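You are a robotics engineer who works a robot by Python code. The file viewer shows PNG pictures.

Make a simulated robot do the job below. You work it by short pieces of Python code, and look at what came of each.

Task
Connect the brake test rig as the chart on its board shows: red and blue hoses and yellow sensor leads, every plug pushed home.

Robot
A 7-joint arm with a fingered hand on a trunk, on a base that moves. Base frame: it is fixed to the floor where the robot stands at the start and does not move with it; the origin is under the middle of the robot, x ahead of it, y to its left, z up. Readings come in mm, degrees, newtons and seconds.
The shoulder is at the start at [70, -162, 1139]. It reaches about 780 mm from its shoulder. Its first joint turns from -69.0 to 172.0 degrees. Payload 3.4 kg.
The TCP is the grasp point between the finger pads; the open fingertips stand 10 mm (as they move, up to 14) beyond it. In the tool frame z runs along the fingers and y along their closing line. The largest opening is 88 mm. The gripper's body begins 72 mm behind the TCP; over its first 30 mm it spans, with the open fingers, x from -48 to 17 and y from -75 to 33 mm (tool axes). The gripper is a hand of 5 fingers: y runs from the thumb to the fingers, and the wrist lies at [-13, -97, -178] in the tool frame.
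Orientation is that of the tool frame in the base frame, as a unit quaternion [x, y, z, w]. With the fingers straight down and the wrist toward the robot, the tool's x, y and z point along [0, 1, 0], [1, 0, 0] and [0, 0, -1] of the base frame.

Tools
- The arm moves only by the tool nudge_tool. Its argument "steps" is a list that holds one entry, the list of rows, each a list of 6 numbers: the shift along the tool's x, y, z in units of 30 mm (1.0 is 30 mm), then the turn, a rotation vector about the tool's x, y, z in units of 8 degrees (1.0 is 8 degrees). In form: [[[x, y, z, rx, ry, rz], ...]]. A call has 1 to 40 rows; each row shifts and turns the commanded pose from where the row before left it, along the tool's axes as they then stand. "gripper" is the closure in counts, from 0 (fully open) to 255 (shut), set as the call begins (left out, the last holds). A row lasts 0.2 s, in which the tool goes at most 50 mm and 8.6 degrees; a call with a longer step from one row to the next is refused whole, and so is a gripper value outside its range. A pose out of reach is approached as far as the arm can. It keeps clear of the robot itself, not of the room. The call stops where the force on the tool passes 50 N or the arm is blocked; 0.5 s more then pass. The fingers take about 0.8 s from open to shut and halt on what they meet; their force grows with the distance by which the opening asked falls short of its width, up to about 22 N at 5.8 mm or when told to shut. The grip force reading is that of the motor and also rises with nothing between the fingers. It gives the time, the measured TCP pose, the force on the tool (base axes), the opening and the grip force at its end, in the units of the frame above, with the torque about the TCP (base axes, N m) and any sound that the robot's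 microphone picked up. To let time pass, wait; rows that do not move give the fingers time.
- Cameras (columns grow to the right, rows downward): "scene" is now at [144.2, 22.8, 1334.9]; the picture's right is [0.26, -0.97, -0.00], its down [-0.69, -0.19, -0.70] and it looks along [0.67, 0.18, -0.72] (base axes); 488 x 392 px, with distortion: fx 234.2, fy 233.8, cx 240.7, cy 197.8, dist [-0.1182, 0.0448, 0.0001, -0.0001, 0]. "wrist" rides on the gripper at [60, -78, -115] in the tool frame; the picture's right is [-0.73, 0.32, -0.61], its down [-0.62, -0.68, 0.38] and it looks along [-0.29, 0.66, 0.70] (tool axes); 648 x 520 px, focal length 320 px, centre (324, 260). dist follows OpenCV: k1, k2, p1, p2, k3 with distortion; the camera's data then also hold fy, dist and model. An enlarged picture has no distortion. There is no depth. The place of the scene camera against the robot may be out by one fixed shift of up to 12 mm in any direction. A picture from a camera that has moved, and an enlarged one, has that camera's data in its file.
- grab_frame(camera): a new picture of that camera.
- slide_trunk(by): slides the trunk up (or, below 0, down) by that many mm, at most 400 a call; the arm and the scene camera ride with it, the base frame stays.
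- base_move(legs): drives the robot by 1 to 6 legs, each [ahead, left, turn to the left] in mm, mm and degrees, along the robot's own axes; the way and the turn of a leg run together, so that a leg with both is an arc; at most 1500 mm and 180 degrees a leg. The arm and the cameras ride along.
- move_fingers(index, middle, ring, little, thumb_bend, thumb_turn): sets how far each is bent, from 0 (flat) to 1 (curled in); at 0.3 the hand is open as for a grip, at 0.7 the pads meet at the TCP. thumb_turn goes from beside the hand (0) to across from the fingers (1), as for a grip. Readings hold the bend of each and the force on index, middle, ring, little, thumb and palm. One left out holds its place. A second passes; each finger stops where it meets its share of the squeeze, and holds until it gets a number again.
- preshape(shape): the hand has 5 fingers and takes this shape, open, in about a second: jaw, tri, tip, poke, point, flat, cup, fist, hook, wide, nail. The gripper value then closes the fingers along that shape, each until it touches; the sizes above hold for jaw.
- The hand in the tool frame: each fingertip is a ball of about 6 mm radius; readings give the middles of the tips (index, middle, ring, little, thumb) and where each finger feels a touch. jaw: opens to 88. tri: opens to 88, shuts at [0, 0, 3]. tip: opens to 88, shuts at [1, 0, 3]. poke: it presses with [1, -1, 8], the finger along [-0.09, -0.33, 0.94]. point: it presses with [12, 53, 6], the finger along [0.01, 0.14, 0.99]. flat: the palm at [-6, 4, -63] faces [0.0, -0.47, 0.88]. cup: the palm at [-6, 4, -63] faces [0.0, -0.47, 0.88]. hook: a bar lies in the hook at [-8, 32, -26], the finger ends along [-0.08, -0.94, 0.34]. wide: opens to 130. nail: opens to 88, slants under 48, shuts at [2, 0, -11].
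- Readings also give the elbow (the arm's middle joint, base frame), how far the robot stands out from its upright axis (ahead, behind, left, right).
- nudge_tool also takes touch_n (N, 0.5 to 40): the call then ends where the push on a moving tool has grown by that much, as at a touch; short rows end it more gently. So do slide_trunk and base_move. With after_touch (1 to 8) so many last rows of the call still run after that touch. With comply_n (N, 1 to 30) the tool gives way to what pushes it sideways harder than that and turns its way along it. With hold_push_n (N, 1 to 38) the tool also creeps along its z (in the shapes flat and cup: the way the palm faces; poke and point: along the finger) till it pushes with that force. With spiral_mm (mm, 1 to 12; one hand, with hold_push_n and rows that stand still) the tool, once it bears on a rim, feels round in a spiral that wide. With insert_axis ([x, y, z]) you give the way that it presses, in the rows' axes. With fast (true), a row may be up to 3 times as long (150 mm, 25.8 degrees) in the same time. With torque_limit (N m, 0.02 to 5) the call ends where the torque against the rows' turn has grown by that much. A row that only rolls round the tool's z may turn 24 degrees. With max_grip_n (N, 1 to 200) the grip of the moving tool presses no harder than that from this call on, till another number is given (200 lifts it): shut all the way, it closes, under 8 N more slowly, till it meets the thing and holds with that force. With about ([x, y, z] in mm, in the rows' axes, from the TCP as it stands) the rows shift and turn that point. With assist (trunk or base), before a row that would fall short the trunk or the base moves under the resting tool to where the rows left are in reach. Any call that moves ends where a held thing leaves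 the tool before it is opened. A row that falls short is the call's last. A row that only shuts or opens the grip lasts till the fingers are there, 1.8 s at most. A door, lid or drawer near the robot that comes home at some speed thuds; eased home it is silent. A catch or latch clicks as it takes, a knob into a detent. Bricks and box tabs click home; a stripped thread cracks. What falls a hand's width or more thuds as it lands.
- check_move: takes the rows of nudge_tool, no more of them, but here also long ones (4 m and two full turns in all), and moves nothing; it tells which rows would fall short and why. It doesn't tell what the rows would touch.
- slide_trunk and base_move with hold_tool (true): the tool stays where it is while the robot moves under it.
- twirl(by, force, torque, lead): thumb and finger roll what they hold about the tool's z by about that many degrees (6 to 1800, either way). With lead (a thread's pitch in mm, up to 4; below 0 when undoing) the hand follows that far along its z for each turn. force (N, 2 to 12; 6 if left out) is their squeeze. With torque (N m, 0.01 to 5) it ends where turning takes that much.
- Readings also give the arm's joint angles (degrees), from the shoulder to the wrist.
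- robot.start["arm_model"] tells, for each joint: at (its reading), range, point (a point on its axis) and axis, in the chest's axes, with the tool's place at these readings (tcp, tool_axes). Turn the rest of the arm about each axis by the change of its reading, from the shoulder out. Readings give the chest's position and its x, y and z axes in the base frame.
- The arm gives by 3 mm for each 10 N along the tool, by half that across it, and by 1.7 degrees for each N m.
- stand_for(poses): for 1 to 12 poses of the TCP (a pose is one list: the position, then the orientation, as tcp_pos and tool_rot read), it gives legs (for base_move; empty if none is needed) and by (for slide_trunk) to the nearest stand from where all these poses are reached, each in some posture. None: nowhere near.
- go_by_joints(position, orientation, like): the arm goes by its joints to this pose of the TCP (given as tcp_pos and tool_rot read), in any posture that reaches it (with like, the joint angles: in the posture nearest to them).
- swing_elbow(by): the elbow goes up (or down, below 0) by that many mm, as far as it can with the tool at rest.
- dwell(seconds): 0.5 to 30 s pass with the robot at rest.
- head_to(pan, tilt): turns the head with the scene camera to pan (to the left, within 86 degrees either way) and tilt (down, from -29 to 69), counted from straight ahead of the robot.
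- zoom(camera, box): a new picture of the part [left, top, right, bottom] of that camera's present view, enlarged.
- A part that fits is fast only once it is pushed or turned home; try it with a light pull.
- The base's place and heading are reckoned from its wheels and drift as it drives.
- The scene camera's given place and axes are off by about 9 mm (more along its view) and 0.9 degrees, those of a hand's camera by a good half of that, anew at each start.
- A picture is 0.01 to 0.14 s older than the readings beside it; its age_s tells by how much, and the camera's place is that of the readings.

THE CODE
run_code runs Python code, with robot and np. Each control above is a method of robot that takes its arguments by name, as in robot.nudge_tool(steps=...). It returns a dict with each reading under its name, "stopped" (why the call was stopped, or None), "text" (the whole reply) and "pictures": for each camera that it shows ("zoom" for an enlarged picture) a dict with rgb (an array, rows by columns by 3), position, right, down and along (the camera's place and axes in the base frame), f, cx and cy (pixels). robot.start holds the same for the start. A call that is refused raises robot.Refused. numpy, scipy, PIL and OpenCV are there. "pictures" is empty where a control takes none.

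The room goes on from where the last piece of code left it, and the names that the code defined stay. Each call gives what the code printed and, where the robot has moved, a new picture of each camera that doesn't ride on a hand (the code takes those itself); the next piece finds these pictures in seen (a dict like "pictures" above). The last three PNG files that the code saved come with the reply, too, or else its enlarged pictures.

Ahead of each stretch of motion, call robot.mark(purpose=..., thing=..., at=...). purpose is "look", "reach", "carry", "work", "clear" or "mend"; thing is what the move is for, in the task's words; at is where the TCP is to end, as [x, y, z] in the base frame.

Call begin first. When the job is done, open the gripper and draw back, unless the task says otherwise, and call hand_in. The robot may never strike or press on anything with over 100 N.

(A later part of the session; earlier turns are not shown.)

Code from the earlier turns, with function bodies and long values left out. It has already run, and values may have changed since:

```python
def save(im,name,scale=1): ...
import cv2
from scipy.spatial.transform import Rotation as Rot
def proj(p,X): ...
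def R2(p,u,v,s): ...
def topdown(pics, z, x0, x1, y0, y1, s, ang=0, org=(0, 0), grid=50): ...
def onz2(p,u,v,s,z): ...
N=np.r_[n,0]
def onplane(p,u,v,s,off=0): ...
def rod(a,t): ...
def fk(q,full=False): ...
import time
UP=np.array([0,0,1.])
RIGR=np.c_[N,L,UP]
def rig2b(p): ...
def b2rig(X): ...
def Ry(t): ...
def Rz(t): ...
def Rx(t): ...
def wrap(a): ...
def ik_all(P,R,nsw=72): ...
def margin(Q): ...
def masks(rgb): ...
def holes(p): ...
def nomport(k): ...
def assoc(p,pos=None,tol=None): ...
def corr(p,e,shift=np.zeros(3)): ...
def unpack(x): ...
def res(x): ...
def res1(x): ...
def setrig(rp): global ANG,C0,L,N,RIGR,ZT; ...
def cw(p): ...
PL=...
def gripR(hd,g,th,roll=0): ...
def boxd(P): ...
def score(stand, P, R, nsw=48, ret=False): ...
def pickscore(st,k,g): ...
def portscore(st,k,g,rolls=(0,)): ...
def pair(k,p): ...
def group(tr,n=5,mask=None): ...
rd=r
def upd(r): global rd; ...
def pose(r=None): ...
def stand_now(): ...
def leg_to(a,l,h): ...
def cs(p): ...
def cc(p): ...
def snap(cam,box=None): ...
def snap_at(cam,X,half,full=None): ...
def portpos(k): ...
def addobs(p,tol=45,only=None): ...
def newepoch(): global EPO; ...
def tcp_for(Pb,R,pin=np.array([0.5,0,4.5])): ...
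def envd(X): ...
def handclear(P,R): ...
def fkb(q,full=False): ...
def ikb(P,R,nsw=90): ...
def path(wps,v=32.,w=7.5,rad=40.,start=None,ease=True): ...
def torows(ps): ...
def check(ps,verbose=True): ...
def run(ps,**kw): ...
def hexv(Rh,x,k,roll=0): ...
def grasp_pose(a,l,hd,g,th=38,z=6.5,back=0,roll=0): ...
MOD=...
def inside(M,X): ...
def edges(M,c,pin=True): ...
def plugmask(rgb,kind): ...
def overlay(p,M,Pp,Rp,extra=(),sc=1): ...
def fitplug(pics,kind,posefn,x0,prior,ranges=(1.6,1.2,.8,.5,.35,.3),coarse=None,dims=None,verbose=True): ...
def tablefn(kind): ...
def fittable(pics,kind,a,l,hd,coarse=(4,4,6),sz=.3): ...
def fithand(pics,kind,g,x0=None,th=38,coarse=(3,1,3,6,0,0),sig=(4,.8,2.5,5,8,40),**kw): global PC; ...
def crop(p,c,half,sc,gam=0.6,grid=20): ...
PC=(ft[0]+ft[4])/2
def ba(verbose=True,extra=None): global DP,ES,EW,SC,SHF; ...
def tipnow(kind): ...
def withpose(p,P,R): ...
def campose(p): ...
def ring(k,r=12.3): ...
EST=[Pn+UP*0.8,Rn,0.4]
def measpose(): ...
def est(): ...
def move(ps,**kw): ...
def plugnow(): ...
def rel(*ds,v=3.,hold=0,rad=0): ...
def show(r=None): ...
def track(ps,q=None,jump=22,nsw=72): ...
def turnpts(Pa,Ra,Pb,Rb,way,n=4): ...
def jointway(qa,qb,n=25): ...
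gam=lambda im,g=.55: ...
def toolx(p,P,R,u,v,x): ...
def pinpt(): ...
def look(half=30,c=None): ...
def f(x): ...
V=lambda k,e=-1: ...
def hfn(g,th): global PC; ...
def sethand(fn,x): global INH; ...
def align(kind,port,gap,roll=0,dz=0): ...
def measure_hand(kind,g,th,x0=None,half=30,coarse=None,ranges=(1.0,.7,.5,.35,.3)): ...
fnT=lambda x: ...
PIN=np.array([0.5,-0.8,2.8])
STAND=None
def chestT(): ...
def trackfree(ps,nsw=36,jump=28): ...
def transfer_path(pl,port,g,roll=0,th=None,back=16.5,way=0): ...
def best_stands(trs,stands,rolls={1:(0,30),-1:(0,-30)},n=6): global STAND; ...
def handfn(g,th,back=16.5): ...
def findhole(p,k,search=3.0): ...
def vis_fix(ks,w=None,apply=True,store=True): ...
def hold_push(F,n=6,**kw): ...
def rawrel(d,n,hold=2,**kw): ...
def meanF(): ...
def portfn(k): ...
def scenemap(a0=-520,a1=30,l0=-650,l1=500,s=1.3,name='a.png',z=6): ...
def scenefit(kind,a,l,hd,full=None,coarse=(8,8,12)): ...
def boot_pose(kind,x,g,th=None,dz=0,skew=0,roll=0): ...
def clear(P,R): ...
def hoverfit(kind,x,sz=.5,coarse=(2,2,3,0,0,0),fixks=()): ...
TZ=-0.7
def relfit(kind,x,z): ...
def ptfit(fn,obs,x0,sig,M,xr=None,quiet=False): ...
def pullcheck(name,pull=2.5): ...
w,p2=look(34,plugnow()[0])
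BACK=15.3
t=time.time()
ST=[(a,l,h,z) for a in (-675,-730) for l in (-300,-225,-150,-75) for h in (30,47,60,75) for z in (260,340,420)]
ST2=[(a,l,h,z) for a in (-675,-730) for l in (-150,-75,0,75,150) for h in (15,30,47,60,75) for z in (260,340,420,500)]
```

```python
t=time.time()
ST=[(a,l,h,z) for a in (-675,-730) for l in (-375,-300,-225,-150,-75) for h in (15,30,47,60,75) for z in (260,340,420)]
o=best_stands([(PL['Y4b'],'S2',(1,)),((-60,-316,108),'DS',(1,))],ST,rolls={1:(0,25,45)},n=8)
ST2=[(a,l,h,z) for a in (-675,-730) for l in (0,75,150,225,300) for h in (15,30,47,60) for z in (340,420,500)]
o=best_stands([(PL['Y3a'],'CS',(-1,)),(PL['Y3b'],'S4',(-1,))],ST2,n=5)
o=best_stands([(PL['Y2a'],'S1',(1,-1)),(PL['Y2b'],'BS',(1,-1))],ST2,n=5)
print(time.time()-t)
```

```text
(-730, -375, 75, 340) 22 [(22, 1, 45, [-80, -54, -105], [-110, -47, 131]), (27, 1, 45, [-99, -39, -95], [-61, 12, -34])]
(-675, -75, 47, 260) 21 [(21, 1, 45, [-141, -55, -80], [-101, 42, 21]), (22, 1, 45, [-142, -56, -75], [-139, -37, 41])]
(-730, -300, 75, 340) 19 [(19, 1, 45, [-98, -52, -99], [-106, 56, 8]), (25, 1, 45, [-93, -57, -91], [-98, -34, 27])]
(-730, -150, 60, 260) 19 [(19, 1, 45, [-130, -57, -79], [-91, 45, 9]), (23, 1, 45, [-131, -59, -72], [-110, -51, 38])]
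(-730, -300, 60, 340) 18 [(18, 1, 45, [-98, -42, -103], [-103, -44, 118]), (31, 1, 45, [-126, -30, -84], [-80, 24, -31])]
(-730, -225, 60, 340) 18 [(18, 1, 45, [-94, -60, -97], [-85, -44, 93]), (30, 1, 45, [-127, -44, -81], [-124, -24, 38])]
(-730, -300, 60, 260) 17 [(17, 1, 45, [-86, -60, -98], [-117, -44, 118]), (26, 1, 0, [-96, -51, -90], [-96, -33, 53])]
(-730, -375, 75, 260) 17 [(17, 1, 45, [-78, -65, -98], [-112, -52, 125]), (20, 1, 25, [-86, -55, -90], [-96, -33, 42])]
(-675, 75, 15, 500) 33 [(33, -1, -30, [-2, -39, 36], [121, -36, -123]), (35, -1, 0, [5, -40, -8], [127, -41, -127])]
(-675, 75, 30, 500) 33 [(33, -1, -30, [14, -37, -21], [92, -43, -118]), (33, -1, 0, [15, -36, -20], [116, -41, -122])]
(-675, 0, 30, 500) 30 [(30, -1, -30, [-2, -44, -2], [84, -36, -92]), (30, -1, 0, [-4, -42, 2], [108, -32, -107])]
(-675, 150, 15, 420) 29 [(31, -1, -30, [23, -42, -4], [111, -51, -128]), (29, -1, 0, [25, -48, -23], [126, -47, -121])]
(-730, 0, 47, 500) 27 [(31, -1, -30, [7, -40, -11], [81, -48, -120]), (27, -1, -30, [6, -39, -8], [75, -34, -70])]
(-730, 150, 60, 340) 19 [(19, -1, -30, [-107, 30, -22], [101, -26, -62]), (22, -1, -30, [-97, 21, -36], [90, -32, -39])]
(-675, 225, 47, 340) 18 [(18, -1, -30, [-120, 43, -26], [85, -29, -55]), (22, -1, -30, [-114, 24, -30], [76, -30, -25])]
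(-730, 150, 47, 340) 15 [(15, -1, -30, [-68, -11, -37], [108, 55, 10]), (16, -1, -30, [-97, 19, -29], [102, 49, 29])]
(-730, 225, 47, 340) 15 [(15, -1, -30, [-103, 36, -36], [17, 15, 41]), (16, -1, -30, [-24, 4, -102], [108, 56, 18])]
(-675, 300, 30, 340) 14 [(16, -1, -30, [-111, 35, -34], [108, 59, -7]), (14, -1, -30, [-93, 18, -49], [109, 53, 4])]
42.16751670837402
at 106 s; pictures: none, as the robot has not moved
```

```python
def best_stands(trs,stands,rolls={1:(0,30),-1:(0,-30)},n=6):
    global STAND
    paths=[[((g,r,wy),transfer_path(pl,port,g,r,way=wy)) for g in gs for r in rolls[g] for wy in ((1,-1) if abs(pl[2])>135 else (0,))] for pl,port,gs in trs]; out=[]
    for st in stands:
        STAND=st; row=[]
        for alts in paths:
            row.append(max(((trackfree(ps),k) for k,ps in alts),key=lambda t:t[0][0]))
            if row[-1][0][0]<3: break
        out.append((min(r[0][0] for r in row),st,row))
    STAND=None; out.sort(key=lambda t:-t[0])
    for m,st,row in out[:n]: print(st,round(m),[(round(b),k,None if q is None else q[0].round().astype(int).tolist()) for (b,q),k in row])
    return out
t=time.time()
ST2=[(a,l,h,z) for a in (-675,-740) for l in (25,100,175) for h in (15,30,47) for z in (340,420,500)]
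o=best_stands([(PL['Y3a'],'CS',(-1,)),(PL['Y3b'],'S4',(-1,)),(PL['Y2a'],'S1',(1,-1)),(PL['Y2b'],'BS',(1,-1))],ST2,n=6)
print(time.time()-t)
```

```text
(-675, 175, 47, 340) 12 [(26, (-1, -30, 0), [-31, 96, -102, 83, 135, 55, 15]), (17, (-1, -30, 0), [-16, 94, -121, 90, 137, 64, 11]), (12, (1, 30, 1), [-1, 100, -121, 88, 29, 69, 14]), (17, (-1, -30, -1), [12, 112, -113, 120, -117, 40, -28])]
(-740, 25, 47, 420) 11 [(22, (-1, -30, 0), [-34, 18, 64, 96, 15, -52, -11]), (22, (-1, 0, 0), [-34, 7, 70, 104, 17, -54, -19]), (11, (-1, -30, 1), [64, -7, 129, 120, -89, -44, 23]), (16, (-1, -30, -1), [-50, 96, -27, 117, -103, 62, -17])]
(-740, 25, 47, 340) 10 [(15, (-1, -30, 0), [66, 123, -125, 108, 6, -40, 86]), (21, (-1, -30, 0), [27, 115, -117, 116, -16, -49, 131]), (15, (1, 30, -1), [139, 67, 116, 110, -142, -54, -156]), (10, (-1, 0, -1), [-45, 121, -44, 130, -94, 41, -17])]
(-675, 175, 30, 340) 9 [(28, (-1, -30, 0), [36, 111, -111, 92, -28, -24, 126]), (25, (-1, -30, 0), [-15, 109, -91, 99, 138, 47, -18]), (9, (1, 30, -1), [120, 64, 125, 96, -149, -64, -163]), (16, (-1, 0, -1), [-40, 119, -54, 125, -111, 42, -24])]
(-675, 25, 30, 500) 8 [(32, (-1, -30, 0), [-28, 17, 41, 93, 3, -41, -4]), (29, (-1, -30, 0), [-37, 11, 41, 100, 1, -39, 0]), (9, (1, 30, 1), [17, 77, -94, 93, -19, 34, 69]), (8, (-1, 0, -1), [50, 65, -126, 109, -112, 71, -9])]
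(-675, 100, 47, 340) 8 [(21, (-1, -30, 0), [-5, 106, -110, 102, 144, 52, -11]), (19, (-1, 0, 0), [1, 105, -122, 109, 142, 62, -11]), (19, (1, 30, 1), [13, 108, -118, 106, 17, 52, 27]), (8, (-1, 0, -1), [4, 111, -97, 132, -118, 51, -15])]
14.992377281188965
at 106 s; pictures: none, as the robot has not moved
```

```python
t=time.time()
ST3=[(a,l,h,z) for a in (-690,-760,-830) for l in (-150,-50,50,150,250,350) for h in (15,30,47,60,75) for z in (300,400,500)]
o=best_stands([(PL['Y2a'],'S1',(1,-1)),(PL['Y2b'],'BS',(1,-1))],ST3,rolls={1:(35,),-1:(-25,)},n=10)
print(time.time()-t)
```

```text
(-760, 350, 30, 300) 22 [(25, (-1, -25, 1), [-21, 117, -66, 95, 95, -45, 108]), (22, (-1, -25, 1), [140, 66, 115, 79, 123, -34, 85])]
(-760, -50, 75, 400) 17 [(17, (-1, -25, 1), [51, 9, 128, 121, -83, -65, 22]), (21, (-1, -25, -1), [30, 102, -123, 118, -93, 41, -18])]
(-760, 50, 60, 500) 16 [(19, (-1, -25, 1), [35, 1, 123, 99, -75, -63, 33]), (16, (-1, -25, 1), [32, 12, 131, 93, -75, -58, 27])]
(-760, 350, 47, 300) 16 [(21, (-1, -25, 1), [-5, 111, -106, 88, 114, -27, 94]), (16, (-1, -25, 1), [2, 102, -124, 70, 148, -28, 63])]
(-760, 50, 60, 300) 15 [(19, (1, 35, 1), [29, 118, -127, 101, 12, 61, 42]), (15, (-1, -25, -1), [117, 53, 115, 127, -22, 4, -91])]
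(-690, 350, 47, 500) 15 [(18, (-1, -25, 1), [-2, 22, 121, 64, -52, -60, 23]), (15, (-1, -25, 1), [-17, 34, 123, 35, -51, -56, 37])]
(-760, 250, 30, 300) 15 [(19, (-1, -25, 1), [114, 35, 128, 113, 134, -14, 102]), (15, (-1, -25, 1), [137, 54, 123, 102, 107, -33, 112])]
(-760, 150, 47, 500) 15 [(15, (-1, -25, 1), [36, 6, 121, 92, -78, -55, 26]), (19, (-1, -25, 1), [28, 15, 122, 83, -74, -58, 26])]
(-690, 350, 30, 300) 15 [(19, (-1, -25, 1), [128, 55, 113, 106, 91, -14, 126]), (15, (-1, -25, 1), [136, 64, 106, 91, 120, -18, 91])]
(-690, 150, 47, 300) 14 [(16, (1, 35, 1), [29, 117, -127, 97, 2, 63, 38]), (14, (-1, -25, -1), [102, 52, 118, 127, -41, -12, -80])]
37.43687319755554
at 106 s; pictures: none, as the robot has not moved
```

```python
def relocate(a,l,h,z,pan=None,tilt=None):
    s=stand_now()
    if z-s[3]>8: upd(robot.slide_trunk(by=float(z-s[3])))
    upd(robot.base_move(legs=[leg_to(a,l,h)])); show()
    if z-s[3]<-8: upd(robot.slide_trunk(by=float(z-s[3])))
    if pan is not None: upd(robot.head_to(pan=pan,tilt=tilt))
    Pm,Rm=measpose(); EST[0],EST[1],EST[2]=Pm,Rm,.45
    newepoch(); localize()
def localize():
    full=snap('scene'); n=0
    for l,h in ((305,58),(0,120),(-305,58)):
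        X=rig2b([0,l,h]); uv=proj(cc(full),X)[0]
        if 0<uv[0]<488 and 0<uv[1]<392 and (X-full['position'])@full['along']>100:
            m=addobs(snap_at('scene',X,160,full)); print([(k,float(a),float(b)) for k,a,b in m]); n+=len(m)
    ba(); print('stand',np.round(stand_now(),1)); save(full['rgb'],'z.png')
robot.mark(purpose='reach',thing='yellow sensor lead for RUEDA C',at=rig2b([-158,-344,290]).tolist())
relocate(-680,75,30,480,pan=-45,tilt=50)
```

```text
t 110.2 tcp(rig) [-166.5 -348.9  285.9] F(rig) [-0.4 -0.4  0.3] w 27.7 gf 0.0 ff [0.1, 0.0, 0.0, 0.0, 0.0, 0.0] q [-11, 131, -66, 89, 24, 36, 27]
[('BH', 0.6, 0.4), ('AH', 0.9, 0.7), ('BS', 0.5, 0.2)]
[('6', 0.1, -0.3), ('5', 0.1, -0.2), ('2', 0.4, 0.0), ('1', 0.5, 0.1), ('S', 0.1, 0.0), ('P', 0.2, 0.1), ('4', 0.3, -0.1), ('3', 0.3, -0.0), ('S4', 0.2, -0.3), ('S2', 0.3, -0.1), ('S1', 0.4, 0.0)]
[('DH', -0.3, -0.7), ('CH', -0.1, -0.3), ('DS', -0.4, -0.8), ('CS', -0.2, -0.4)]
rig [716.912 212.692 881.272  16.087] +- [1.238 1.425 0.947 0.078] sc 0.001 cost 28.1 397
 ES [ -5.617   2.982 -24.095  -0.622  -0.053   0.346   0.   ] [ 3.638 -0.605  1.049] 
 EW [-2.297 -0.54   7.796 -0.057 -0.018 -0.063  0.   ] +- [0.707 0.704 0.715 0.08  0.097 0.044 0.002]
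stand [-681.2   78.1   29.5  478.9]
at 111 s; pictures: scene, z.png
```

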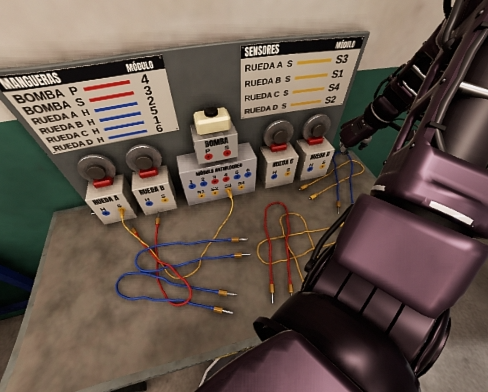

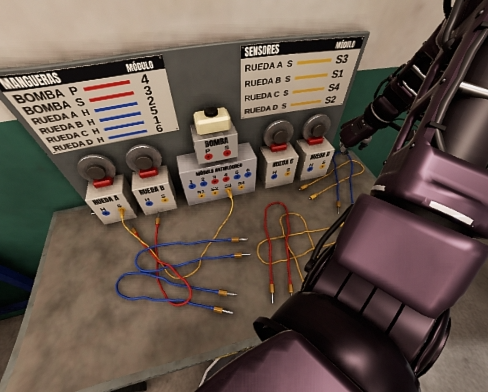

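```python
TH=28
def coarse_rows(ps,n=38):
    idx=np.unique(np.round(np.linspace(0,len(ps)-1,min(n+1,len(ps)))).astype(int)); return [ps[i] for i in idx]
def plan_all(kind,x,g,port,roll,pre=(),way=0,pway=0,hover=35,lift=40,via=()):
    Pg,Rg=boot_pose(kind,x,g); P,R=pre[-1] if pre else est()
    ps1=path(list(pre)+turnpts(P,R,Pg+UP*(hover+45),Rg,pway,3)+[(Pg+UP*hover,Rg)],start=est())
    Ri=RIGR@gripR(0,g,TH,roll); ln=BACK+MOD[kind]['Lh']/2; Pi=portpos(port)-N*ln-Ri@PIN
    ps2=path([(Pg,Rg),(Pg+UP*lift,Rg)]+list(via)+turnpts(*(via[-1] if via else (Pg+UP*lift,Rg)),Pi-N*(MOD[kind]['pl']+35)+UP*8,Ri,way,3)+[(Pi,Ri),(Pi+N*12,Ri)],start=ps1[-1],v=45,w=14,rad=0,ease=False)
    allp=coarse_rows(coarse_rows(ps1,14)+ps2[1:]); t=robot.check_move(steps=[torows(allp)])['text']
    print('roll',roll,'rows',len(ps1),len(allp),'clear',round(min(handclear(*p) for p in ps1)),round(min(handclear(*p) for p in ps2[:-1])),'|',t.split('fingertips at')[0].strip()[:330])
    return ps1
x=np.r_[PL['Y3a'],-0.5,0,0]
for roll in (-15,-30): ps1=plan_all('y',x,-1,'CS',roll)
b,q=track(ps1); print(b,q[-1].round())
```

```text
roll -15 rows 15 25 clear 43 15 | would fall short: row 24 (row 24: the arm is stretched; short by 7.0 mm and 0.0 degrees; the last pose is in reach with the trunk moved by -50.0 mm; with assist the robot looks for a place from which the rows are in reach)
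roll -30 rows 15 25 clear 43 17 | every row is in reach
2.116006549366646 [-62.  97. -25.  96. 162.  46. -47.]
at 111 s; pictures: scene
```

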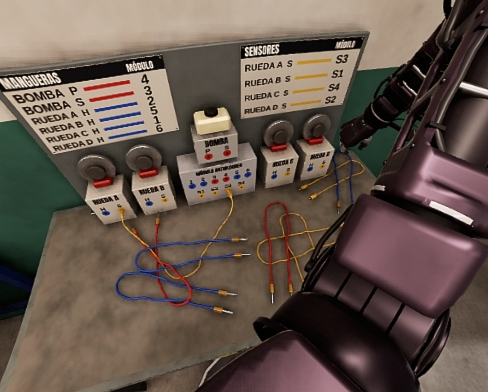

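```python
def hoverfit(kind,x,fixks=(),pitch=.4,coarse=(3,3,3,0,0,0),half=38):
    w=withpose(snap('wrist'),*est())
    if fixks: vis_fix(fixks,w); w=withpose(w,*est())
    z=withpose(snap_at('wrist',tablefn(kind)(x)[0]+UP*3,half,w),*est())
    x2=fitplug([z],kind,tablefn(kind),x,lambda y:np.array([(y[3]-TZ-12*np.abs(np.sin(np.radians(y[5]))))/.3,y[4]/3,y[5]/pitch]),coarse=coarse)
    save(np.hstack([w['rgb'],overlay(z,MOD[kind],*tablefn(kind)(x2))]),'a.png'); return x2,w,z
TZ=-0.8
robot.mark(purpose='reach',thing='yellow sensor lead, plug for RUEDA C S',at=boot_pose('y',x,-1)[0].tolist())
move(ps1,gripper=180); xh,w,z=hoverfit('y',x,fixks=['CH','CS','DH','DS'])
```

```text
meas-plan [-1.8 -0.8  0.1] 0.04 t 114.7 tcp(rig) [-241.  -359.9   42.9] F(rig) [ 0.4  0.8 -0.4] w 25.6 gf 0.0 ff [0.0, 0.0, 0.1, 0.0, 0.0, 0.0] q [130, 140, -147, 96, 11, -40, 25]
  hole DH off(l,z) [0.01 0.23] r 3.67 45
  hole DS off(l,z) [-0.2   0.31] r 3.21 46
  fix [ 0.3  -0.03 -0.31]
fit [-238.13 -371.24  -91.44   -0.56    0.41   -0.88] inliers 75 of 109
at 115 s; pictures: scene, a.png
```

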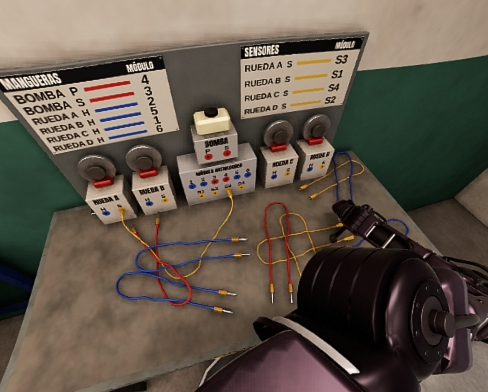

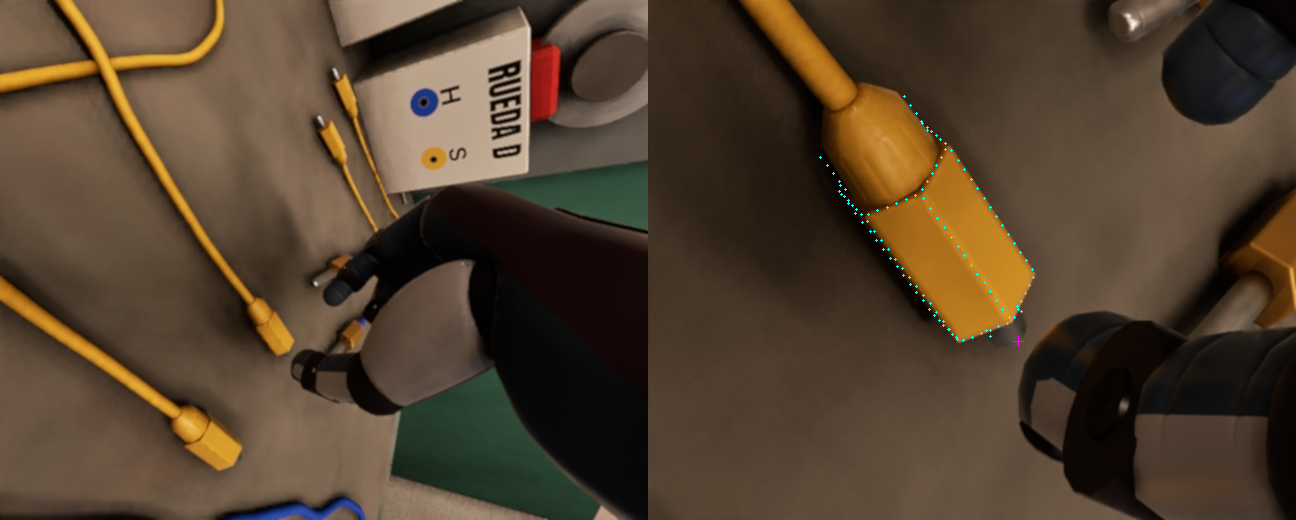

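```python
MOD['y']['boot']=[(-11.85,5.1),(-19,5.1),(-23,2.6)]
def descend(kind,xh,g,dz=1.3,**kw):
    global GP
    Pg,Rg=boot_pose(kind,xh,g,**kw); GP=(Pg,Rg)
    ps=path([(Pg+UP*6,Rg)],start=est(),v=12,ease=False); ps+=path([(Pg+UP*dz,Rg)],v=2.4,start=ps[-1],ease=False)[1:]
    move(ps); w,p0=look(32,pinpt()+tablefn(kind)(xh)[1][:,0]*8)
    Pp,Rp=tablefn(kind)(xh); fn=lambda y:(Pp+RIGR@y[:3],Rp@Rz(np.radians(y[3]))@Ry(np.radians(y[4]))@Rx(np.radians(y[5])))
    y=fitplug([p0],kind,fn,np.zeros(6),lambda y:np.array(y)/np.array([1,1,.7,1,.5,2]),coarse=(2.5,2.5,2,0,0,0)); Pp,Rp=fn(y)
    B=Pp-Rp[:,0]*BACK; d=(B-pinpt())@(RIGR@Rz(np.radians(xh[2]))); print('boot - pinch (along,left,up)',d.round(2),rd['fingertips'][0],rd['fingertips'][4])
    save(np.hstack([w['rgb'],gam(overlay(p0,MOD[kind],Pp,Rp,extra=[pinpt(),B]),.7)]),'a.png'); return d,(Pp,Rp)
d,PP=descend('y',xh,-1)
```

```text
meas-plan [-0.3 -0.1  1.2] 0.16 t 116.2 tcp(rig) [-236.9 -354.7    9.9] F(rig) [-0.1  0.  -1. ] w 25.6 gf 0.0 ff [0.0, 0.0, 0.0, 0.0, 0.0, 0.0] q [140, 147, -147, 90, 8, -39, 16]
fit [-1.27  0.45 -0.75 -0.59  0.14  0.13] inliers 46 of 110
boot - pinch (along,left,up) [-1.16 -1.42 -2.61] [0.2, 19.3, 4.1] [-0.4, -20.0, 2.1]
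at 116 s; pictures: scene, a.png
```

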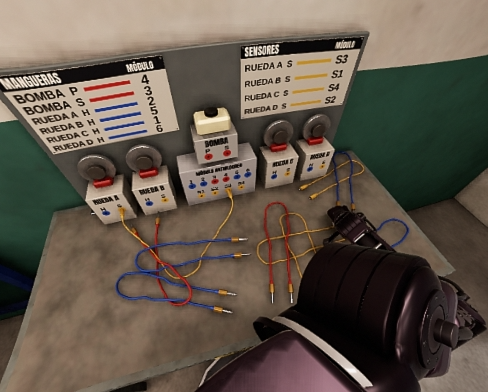

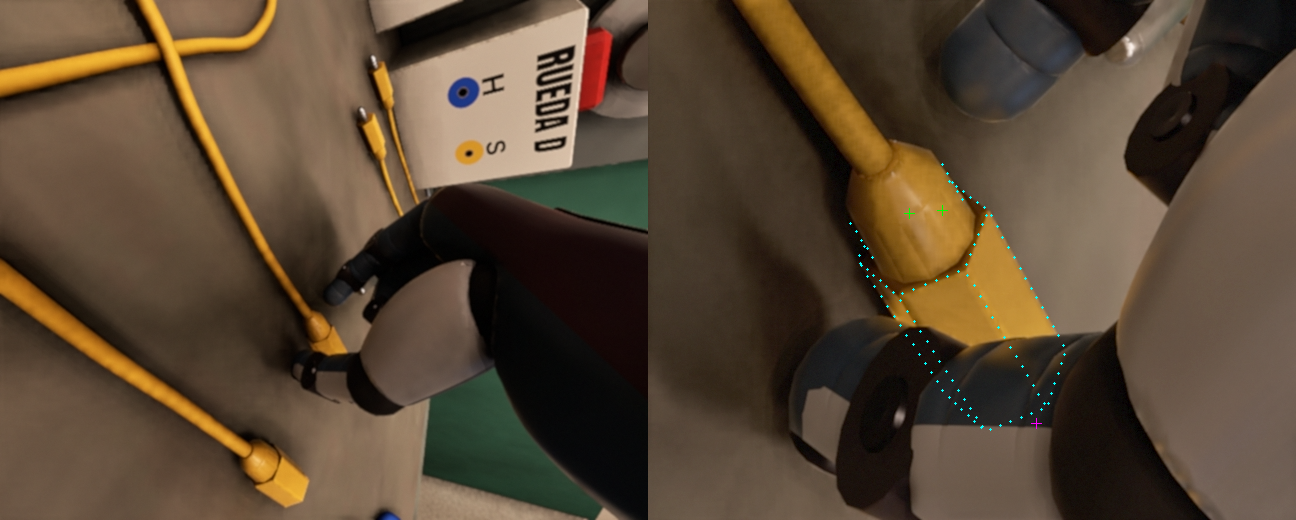

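```python
def close_lift(kind,xh,d,port,press=1.0,lift=14,force=16):
    dd=Rz(np.radians(xh[2]))@np.array([d[0]*.8,d[1]*.8,d[2]+press]); print('correct',dd.round(1))
    ps=rel(tuple(dd)); move(ps[:1]+ps[-1:]*4,gripper=255,max_grip_n=force); print(rd['fingertips'][0],rd['fingertips'][4])
    robot.mark(purpose='carry',thing=('yellow plug' if kind=='y' else 'hose plug')+' to '+port,at=(portpos(port)-N*28).tolist())
    move(rel((0,0,lift),v=7)); print(rd['fingertips'][0],rd['fingertips'][4])
close_lift('y',xh,d,'RUEDA C S'.replace('RUEDA ','').replace(' ',''))
hv=RIGR@Rz(np.radians(xh[2]))[:,0]
w,p1=look(34,pinpt()+hv*16); save(crop(p1,(324,260),250,2,gam=.6),'a.png')
```

```text
correct [-1.1  1.  -1.6]
meas-plan [ 0.5 -0.3  4.5] 0.05 t 117.5 tcp(rig) [-238.1 -354.3   13.2] F(rig) [-0.4 -0.1  2.4] w 4.1 gf 15.5 ff [9.6, 0.0, 0.1, 0.1, 9.1, 0.1] q [140, 147, -147, 90, 8, -39, 16]
   mean F(rig) [0.  0.1 0.4]
   > touch: [[2.9, 2.1, 3.7], -, -, -, [0.7, -6.9, 3.9]]
[3.4, 5.2, 3.5] [0.3, -11.0, 2.6]
STOPPED: stopped in row 3: the held thing left the tool; the commanded pose is now the measured one
meas-plan [-0.8  1.  -5.6] 0.02 t 118.9 tcp(rig) [-238.8 -353.9   20.5] F(rig) [-0.3 -0.2 -0.1] w 0.1 gf 10.7 ff [0.0, 0.0, 0.1, 0.1, 0.1, 0.0] q [138, 146, -147, 93, 9, -41, 18]
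[2.8, 0.0, 1.5] [-1.4, -6.0, 1.7]
at 119 s; pictures: scene, a.png
```

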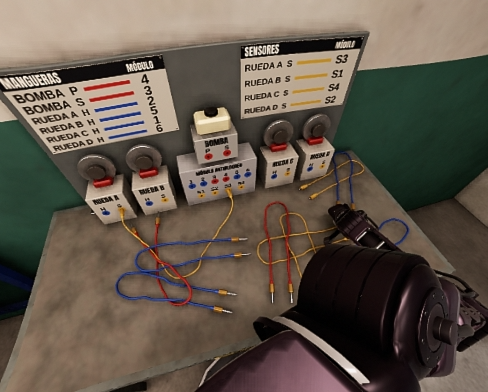

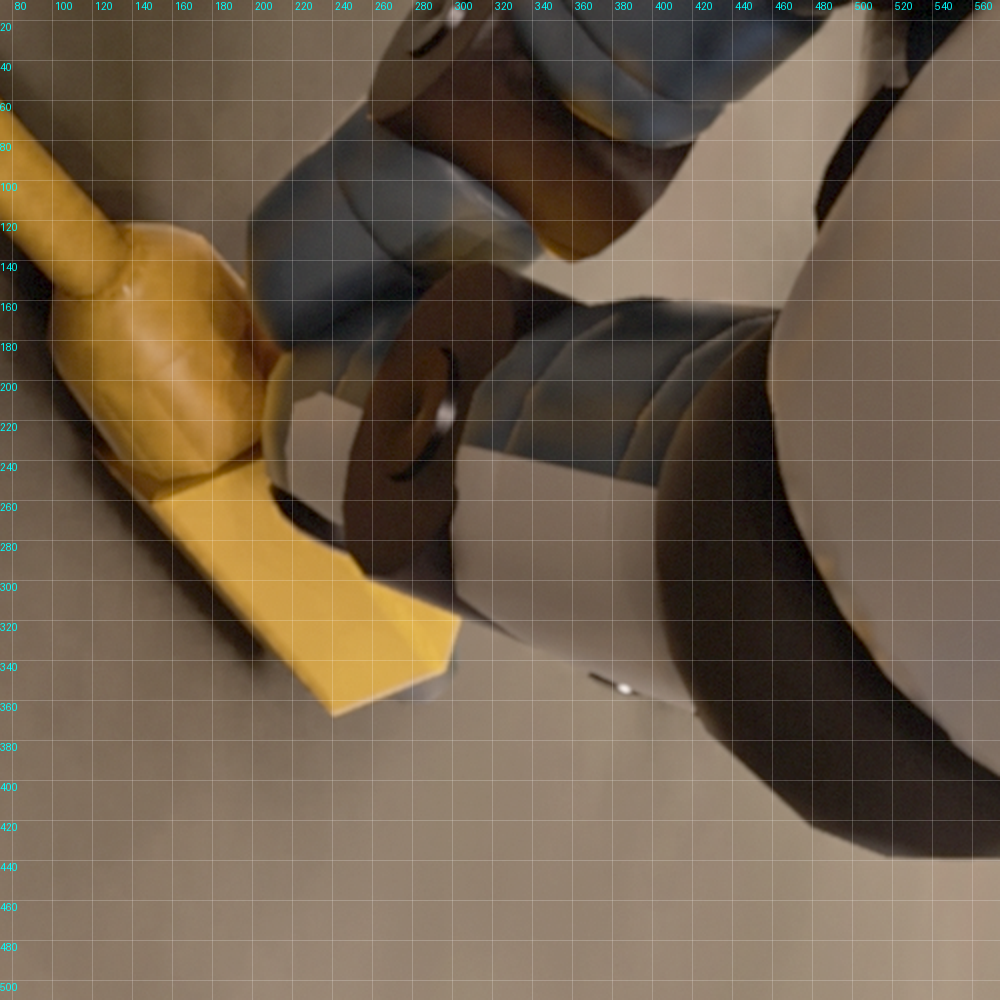

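```python
print(rd['chest position'],np.round(stand_now(),1),b2rig(rd['elbow']))
def swivel(P,R,q=None,nsw=72):
    c,Rc=chestT(); Q,El=ik_all(Rc.T@(P-c),Rc.T@R,nsw); m=ikb(P,R,nsw)[1]; q=np.array(rd['joint angles']) if q is None else q
    i0=np.abs(Q-q).max(1).argmin(); out=[]
    for sg in (1,-1):
        i=i0;seq=[]
        for k in range(nsw//2+10):
            cand=[(i%nsw+sg)%nsw+nsw*b for b in range(4)]; i=min(cand,key=lambda j:np.abs(wrap(Q[j]-Q[i])).sum()); seq.append(i)
            if m[i]<-6 and k>2: break
        out.append(seq)
    for i in (out[1][::-1]+[i0]+out[0])[::3]: print(Q[i].round().astype(int),round(m[i]),b2rig(c+Rc@El[i]).round())
swivel(*GP)
```

```text
[42.5, 94.1, 1360.7] [-681.2   78.1   29.5  479.4] [-579.394 -270.641  284.228]
[ 132  134 -158   89    2  -37   43] -11 [-547. -298.  320.]
[ 138  143 -151   89    7  -38   24] -4 [-568. -273.  287.]
[ 144  151 -143   89   11  -39    6] -4 [-578. -242.  254.]
at 119 s; pictures: none, as the robot has not moved
```

```python
Pg,Rg=GP; Pup=Pg+UP*130
ps=path([(Pup,Rg)],start=est()); b,qs=track(ps); print(b,qs[-1].round()); check(ps)
Q,m=ikb(Pg+UP*70,Rg); 
for i in np.argsort(-m)[:8]: print(Q[i].round(),m[i].round(),jointway(qs[-1],Q[i]))
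```

```text
1.1549783693596316 [ 111.  133. -132.  111.   21.  -50.   32.]
6 rows; hand clearance 20.7 | every row is in reach
[ 24.  98. -98. 102. -11. -44. 115.] 37.0 (64, 61, 79)
[  4.  99. -81. 102. -12. -44. 120.] 37.0 (64, 75, 79)
[-14.  99. -67. 102. -13. -45. 125.] 36.0 (64, 86, 79)
[-28. 101. -55. 102. -14. -46. 129.] 35.0 (64, 94, 79)
[  42.   99. -113.  102.  -10.  -43.  110.] 34.0 (64, 47, 79)
[-38.  28.  48. 102.  18. -52.  -3.] 28.0 (-18, 395, 79)
[-36.  26.  50. 102.  18. -53.  -7.] 28.0 (-17, 403, 79)
[-39. 103. -47. 102. -15. -47. 134.] 27.0 (64, 101, 79)
at 119 s; pictures: scene
```

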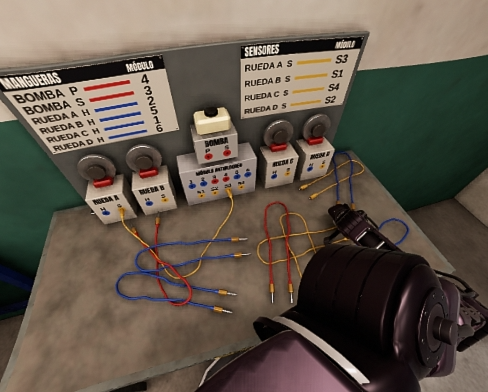

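```python
robot.mark(purpose='mend',thing='yellow plug for RUEDA C S, grip anew',at=Pg.tolist())
move(path([(Pg+UP*35,Rg)],start=est(),v=12),gripper=180)
upd(robot.swing_elbow(by=150)); show(); print(b2rig(rd['elbow']),np.round(stand_now(),1))
Pm,Rm=measpose(); EST[0],EST[1],EST[2]=Pm,Rm,.45
xh,w,z=hoverfit('y',xh,fixks=['CH','CS','DH','DS'],coarse=(4,4,8,0,0,0))
```

```text
meas-plan [-0.6 -0.6  0.9] 0.18 t 120.1 tcp(rig) [-238.6 -355.8   44. ] F(rig) [ 0.1 -0.3 -0.1] w 26.0 gf 0.1 ff [0.1, 0.0, 0.0, 0.1, 0.0, 0.0] q [133, 142, -146, 97, 11, -43, 22]
t 120.7 tcp(rig) [-237.2 -355.1   44. ] F(rig) [-0.5 -0.3  0. ] w 26.5 gf 0.0 ff [0.0, 0.0, 0.0, 0.0, 0.1, 0.1] q [132, 141, -146, 97, 10, -43, 25]
   > out of reach, approached as far as the arm can: row 1
[-572.845 -288.349  306.828] [-681.2   78.1   29.5  478.7]
  hole DH off(l,z) [-0.69  0.38] r 3.67 46
  hole DS off(l,z) [-0.97  0.42] r 3.2 48
  fix [ 0.55  0.58 -0.49]
fit [-241.24 -370.71  -87.24    0.37    0.02   -0.08] inliers 82 of 90
at 121 s; pictures: scene, a.png
```

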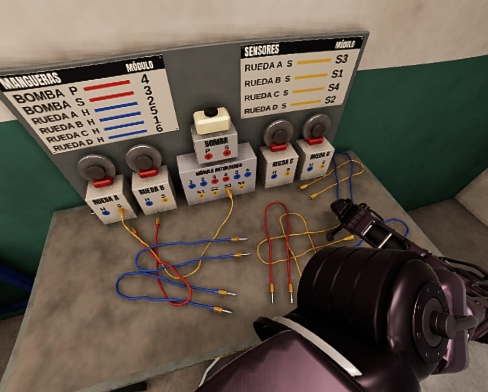

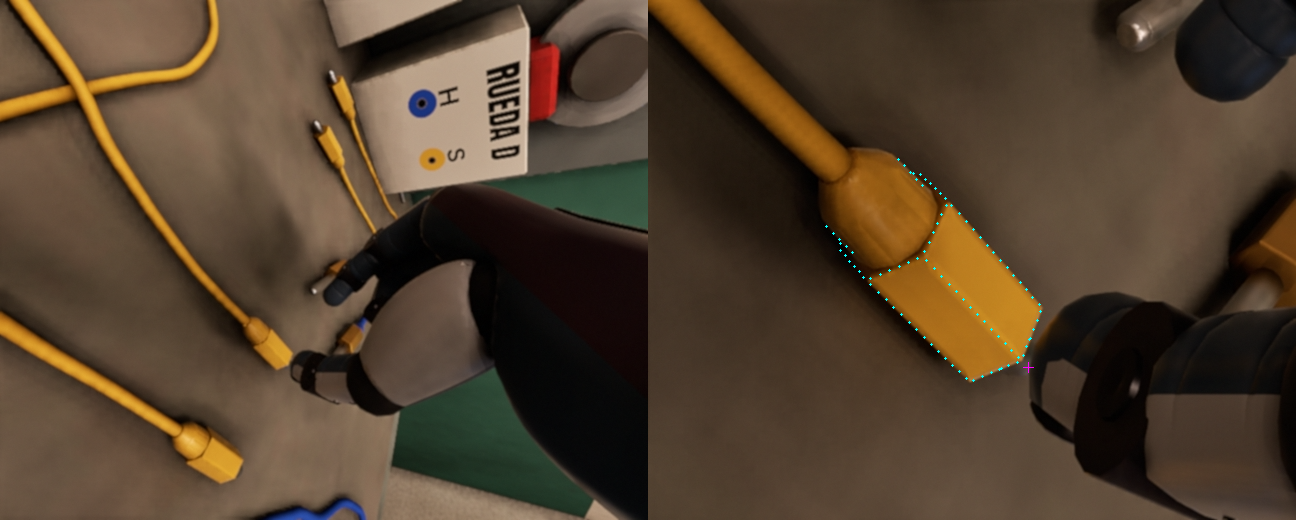

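```python
MOD['y'].update(Rh=6.93,Lh=24.); M=MOD['y']
xh=fitplug([z],'y',tablefn('y'),xh,lambda y:np.array([(y[3]-TZ)/.5,y[4]/3,y[5]/.4]))
Pg,Rg=boot_pose('y',xh,-1); qc=np.array(rd['joint angles'])
Q,m=ikb(Pg+UP*45,Rg)
for i in np.argsort(-m)[:8]: print(Q[i].round(),m[i].round(),jointway(qc,Q[i]))
```

```text
fit [-240.76 -371.57  -87.1    -0.46   -0.1     0.11] inliers 82 of 90
[  29.   95. -107.   98.  -19.  -43.  120.] 38.0 (30, 110, 45)
[ -5.  95. -75.  98. -20. -44. 124.] 37.0 (30, 149, 45)
[-32.  96. -51.  98. -21. -46. 129.] 34.0 (30, 179, 45)
[-33.  22.  51.  98.  22. -48. -19.] 33.0 (-28, 491, 45)
[-30.  20.  53.  98.  22. -50. -23.] 31.0 (-31, 502, 45)
[-35.  24.  49.  98.  22. -47. -15.] 31.0 (-34, 480, 45)
[-28.  18.  55.  98.  22. -51. -27.] 30.0 (-26, 511, 45)
[-25.  17.  57.  98.  22. -52. -30.] 29.0 (-21, 521, 45)
at 121 s; pictures: none, as the robot has not moved
```

```python
def gojoints(P,R,q):
    r=upd(robot.go_by_joints(position=[float(v) for v in P],orientation=Rot.from_matrix(R).as_quat().tolist(),like=[float(v) for v in q]))
    Pm,Rm=measpose(); EST[0],EST[1],EST[2]=(Pm+P)/2 if np.linalg.norm(Pm-P)<3 else Pm,Rm,.45; print('meas-plan',((Pm-P)@RIGR).round(1),end=' '); show(); return r
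gojoints(Pg+UP*45,Rg,Q[np.argmax(m)])
xh,w,z=hoverfit('y',xh,fixks=['CH','CS','DH','DS'],coarse=(2,2,2,0,0,0)); print(np.round(stand_now(),1))
BACK=16.0
d,PP=descend('y',xh,-1)
```

```text
meas-plan [ 0.2  0.  -0.7] t 124.1 tcp(rig) [-241.2 -355.3   53.1] F(rig) [-0.9  0.5 -0.1] w 26.5 gf 0.0 ff [0.1, 0.1, 0.0, 0.0, 0.0, 0.0] q [31, 94, -109, 98, -19, -44, 120]
  hole DH off(l,z) [-0.82 -0.35] r 3.68 46
  hole DS off(l,z) [-1.2  -0.34] r 3.22 48
  fix [0.8  0.67 0.18]
fit [-240.38 -372.36  -87.32   -0.8     6.39   -0.32] inliers 74 of 110
[-681.2   78.1   29.5  482. ]
meas-plan [-0.9 -0.7 -0. ] 0.52 t 125.7 tcp(rig) [-241.3 -355.5    9. ] F(rig) [0.5 0.3 1.5] w 26.6 gf 0.0 ff [0.5, 0.1, 0.1, 0.0, 0.4, 0.0] q [28, 86, -111, 89, -22, -45, 128]
   > touch: [[2.8, 21.0, 10.1], -, -, -, [2.4, -22.6, 10.6]]
fit [-0.46  0.1  -0.2   0.01 -0.09 -4.38] inliers 52 of 110
boot - pinch (along,left,up) [-0.9  -0.64 -1.79] [0.5, 19.6, 3.6] [-0.4, -19.6, 1.8]
at 126 s; pictures: scene, a.png
```

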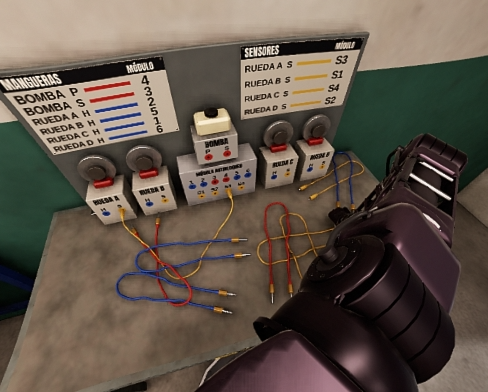

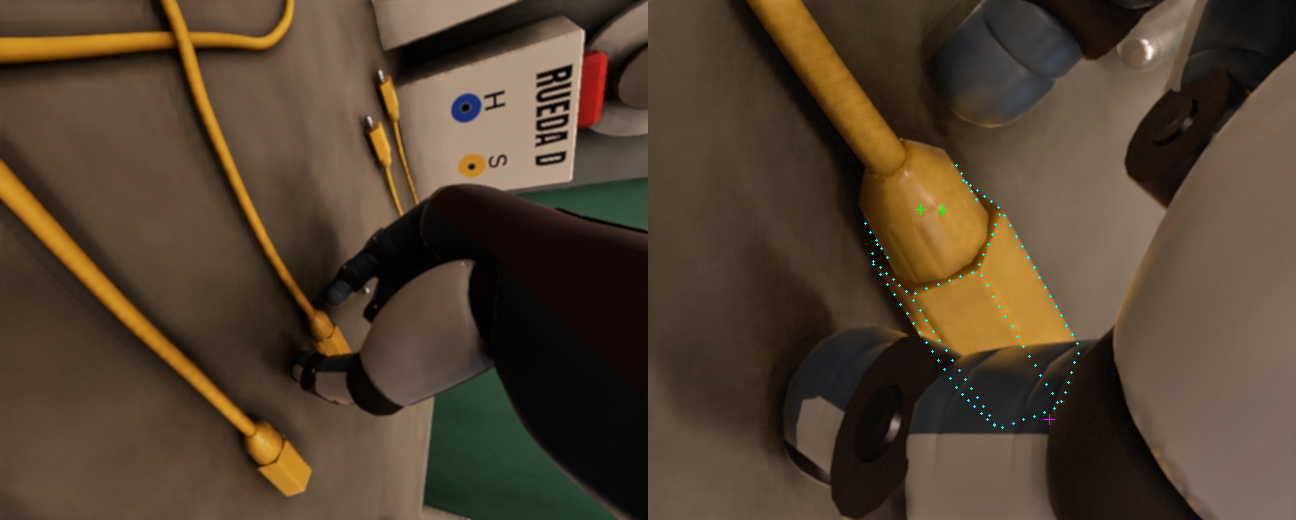

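```python
close_lift('y',xh,d,'CS',press=0.3,force=11)
hv=RIGR@Rz(np.radians(xh[2]))[:,0]
w,p1=look(34,pinpt()+hv*16); save(crop(p1,(324,260),250,2,gam=.6),'a.png')
```

```text
correct [-0.5  0.7 -1.5]
meas-plan [ 1.1 -0.6  1.6] 0.38 t 126.9 tcp(rig) [-240.5 -355.6    9.1] F(rig) [ 1.9 -0.2  5.4] w 4.6 gf 7.3 ff [9.0, 0.1, 0.1, 0.0, 3.6, 0.0] q [28, 86, -111, 89, -22, -45, 128]
   mean F(rig) [ 1.5 -0.   5. ]
   > touch: [[2.1, 6.9, 8.3], -, -, -, [0.1, -6.4, 4.1]]
[0.8, 8.1, 3.5] [-0.6, -11.9, 1.7]
meas-plan [-0.3  1.8 -1.2] 0.23 t 128.1 tcp(rig) [-241.2 -353.7   22. ] F(rig) [ 0.5 -0.6  0.3] w 3.4 gf 4.6 ff [5.4, 0.0, 0.1, 0.0, 5.4, 0.0] q [29, 88, -110, 92, -21, -45, 126]
   > touch: [[0.9, 3.0, 4.8], -, -, -, [1.0, -6.0, 4.1]]
[1.1, 7.0, 3.6] [-0.6, -11.9, 1.7]
at 128 s; pictures: scene, a.png
```

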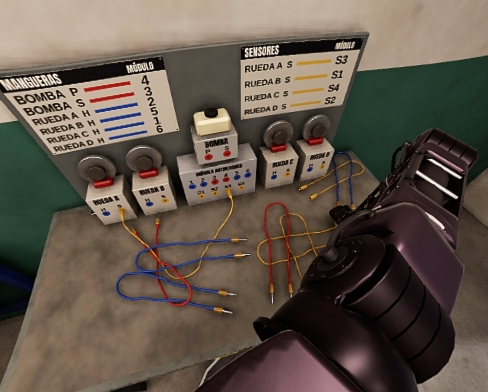

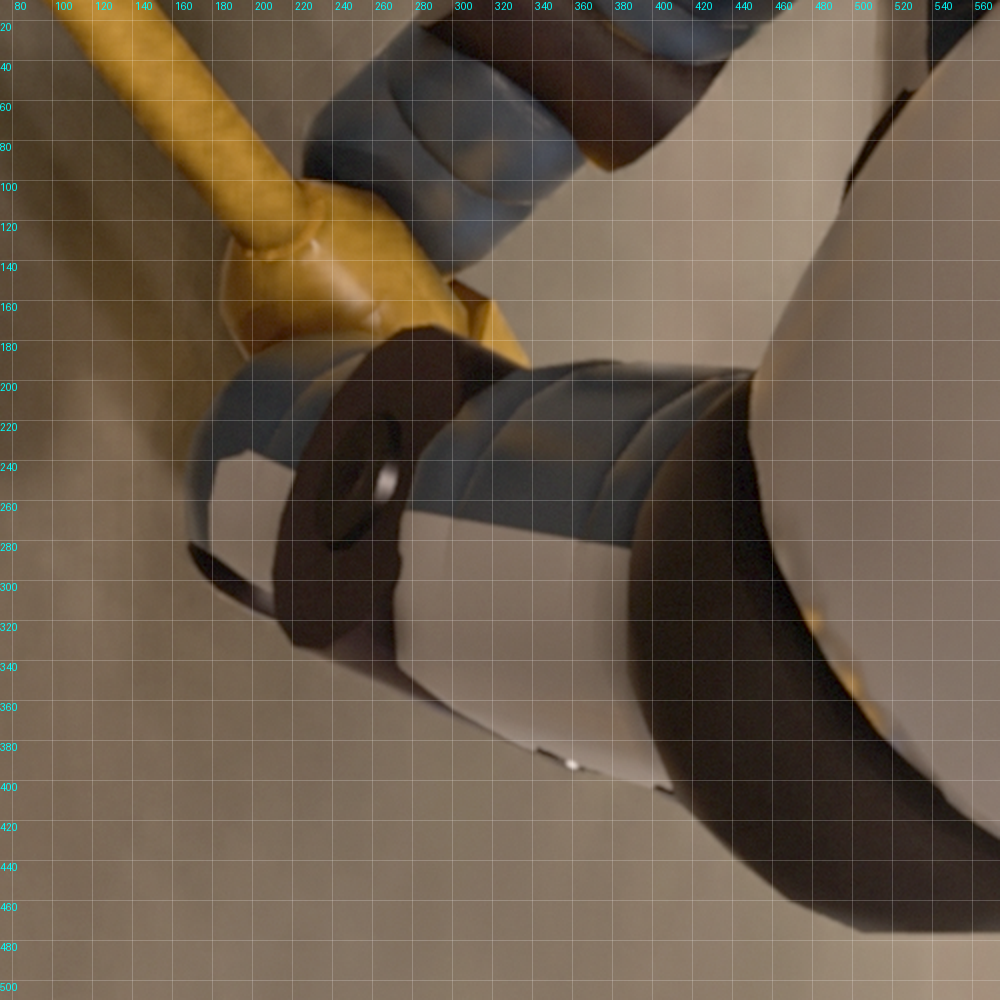

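```python
move(rel((0,0,5),v=1.7),gripper=255,max_grip_n=16); print(rd['fingertips'][0],rd['fingertips'][4])
w,p2=look(34,pinpt()+hv*16); full=snap('scene'); save(np.hstack([gam(p1['rgb'],.6),gam(p2['rgb'],.6)]),'a.png')
```

```text
meas-plan [-1.   0.3  0.6] 0.09 t 129.1 tcp(rig) [-242.  -354.7   27.8] F(rig) [-0.2 -0.7  0. ] w 1.9 gf 7.4 ff [7.7, 0.0, 0.1, 0.1, 7.9, 0.0] q [29, 89, -110, 94, -21, -45, 125]
   > touch: [[1.9, 3.7, 4.8], -, -, -, [1.2, -6.1, 3.7]]
[2.4, 7.2, 3.9] [1.6, -10.1, 2.3]
at 129 s; pictures: scene, a.png
```

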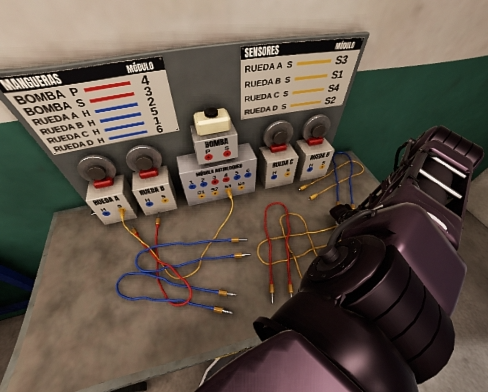

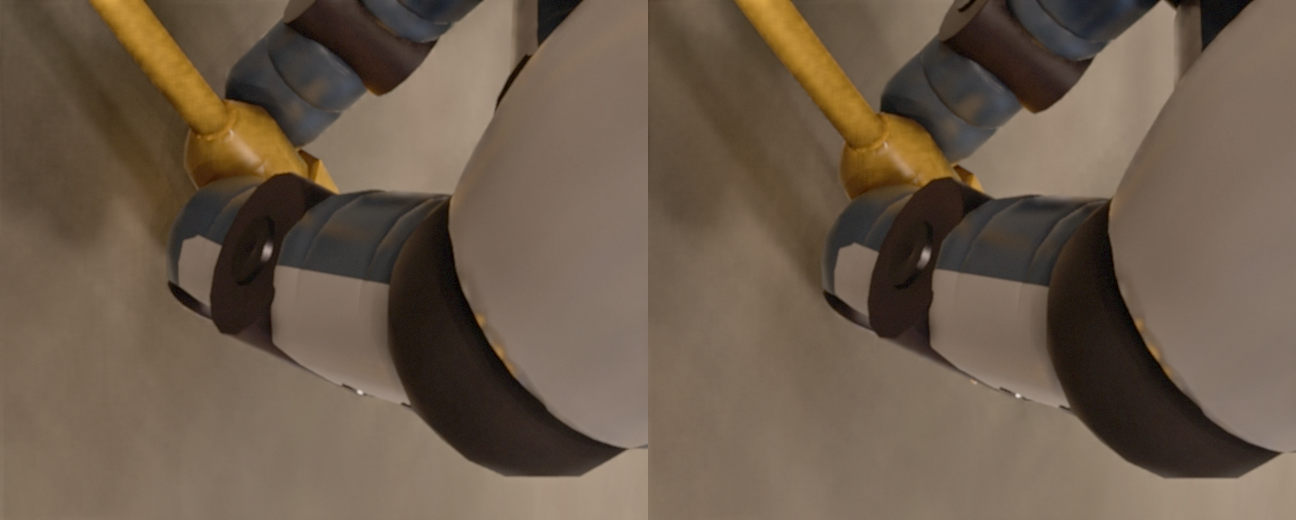

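```python
def handfn(g,th):
    R0=gripR(0,g,th).T; back=BACK
    def mk(Pt,Rt):
        def fn(x):
            Rp=Rt@R0@Rz(np.radians(x[3]))@Ry(np.radians(x[4]))@Rx(np.radians(x[5]))
            return Pt+Rt@(PC+R0@x[:3])+Rp[:,0]*back, Rp
        return fn
    return mk
fn=hfn(-1,TH); xin=np.array([0.5,0,-1.8,0,-2,0]); sethand(fn,xin)
def carry(kind,port,roll,gap=20,via=(),way=0,lift=25,v=24,n=3,go=True):
    Pt,Rt=align(kind,port,gap,roll=roll); P,R=est(); first=[(P+UP*lift,R)]+list(via)
    ps=path(first+turnpts(*first[-1],Pt-N*14+UP*6,Rt,way,n)+[(Pt,Rt)],v=v,w=7.5,start=est())
    ext=coarse_rows(ps,30)+[(Pt+N*(gap+MOD[kind]['pl']),Rt),(Pt+N*(gap+MOD[kind]['pl']+12),Rt)]
    t=robot.check_move(steps=[torows(ext)])['text'].split('fingertips at')[0].strip(); print(len(ps),'rows, clear',round(min(handclear(*p) for p in ext[:-1])),t[:300])
    if go and t.startswith('every'): move(ps); print(rd['fingertips'][0],rd['fingertips'][4]); return True
    return False
def views(kind,port,fix,half=34):
    w=withpose(snap('wrist'),*est()); vis_fix([port]+list(fix),w)
    Pp,Rp=plugnow(); w,z=look(half,Pp+Rp[:,0]*(0 if kind=='y' else 8)); full=snap('scene'); s=snap_at('scene',Pp+Rp[:,0]*8,30,full)
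    print('tip',tipnow(kind).round(1),'port',b2rig(portpos(port)).round(1))
    zo=dict(z); zo['rgb']=overlay(z,MOD[kind],Pp,Rp,extra=[portpos(port)]); c=proj(cc(s),Pp+Rp[:,0]*8)[0]
    save(np.hstack([crop(z,(324,260),250,2,gam=.6),np.vstack([cv2.resize(crop(s,c,62,4,gam=.7,grid=20),(500,500)),cv2.resize(gam(zo['rgb'][10:510,74:574],.7),(500,500))])]),'a.png'); return w,z,s
if carry('y','CS',-32,gap=22): w,p2,p4=views('y','CS',['CH','DH','DS'])
```

```text
plug axis [ 0.044 -0.999  0.03 ] centre [-241.7 -370.9   22.7] in tool [-12.   -1.4  11.9]
17 rows, clear 8 every row is in reach
STOPPED: stopped in row 15: the held thing left the tool; the commanded pose is now the measured one
meas-plan [-26.5  -8.5   2.9] 7.56 t 133.5 tcp(rig) [ -86.  -263.5   64.7] F(rig) [-0.   0.6  0.3] w 1.4 gf 16.3 ff [0.0, 0.0, 0.1, 0.0, 0.0, 0.0] q [32, 83, -74, 71, 104, -26, -88]
[2.2, 1.9, 4.0] [3.1, -4.2, 1.2]
  hole CS off(l,z) [ 0.73 -0.12] r 3.09 18
  fix [ 0.11 -0.69  0.05]
tip [ -49.2 -271.9   60.9] port [  -0.  -258.2   58. ]
at 133 s; pictures: scene, a.png
```

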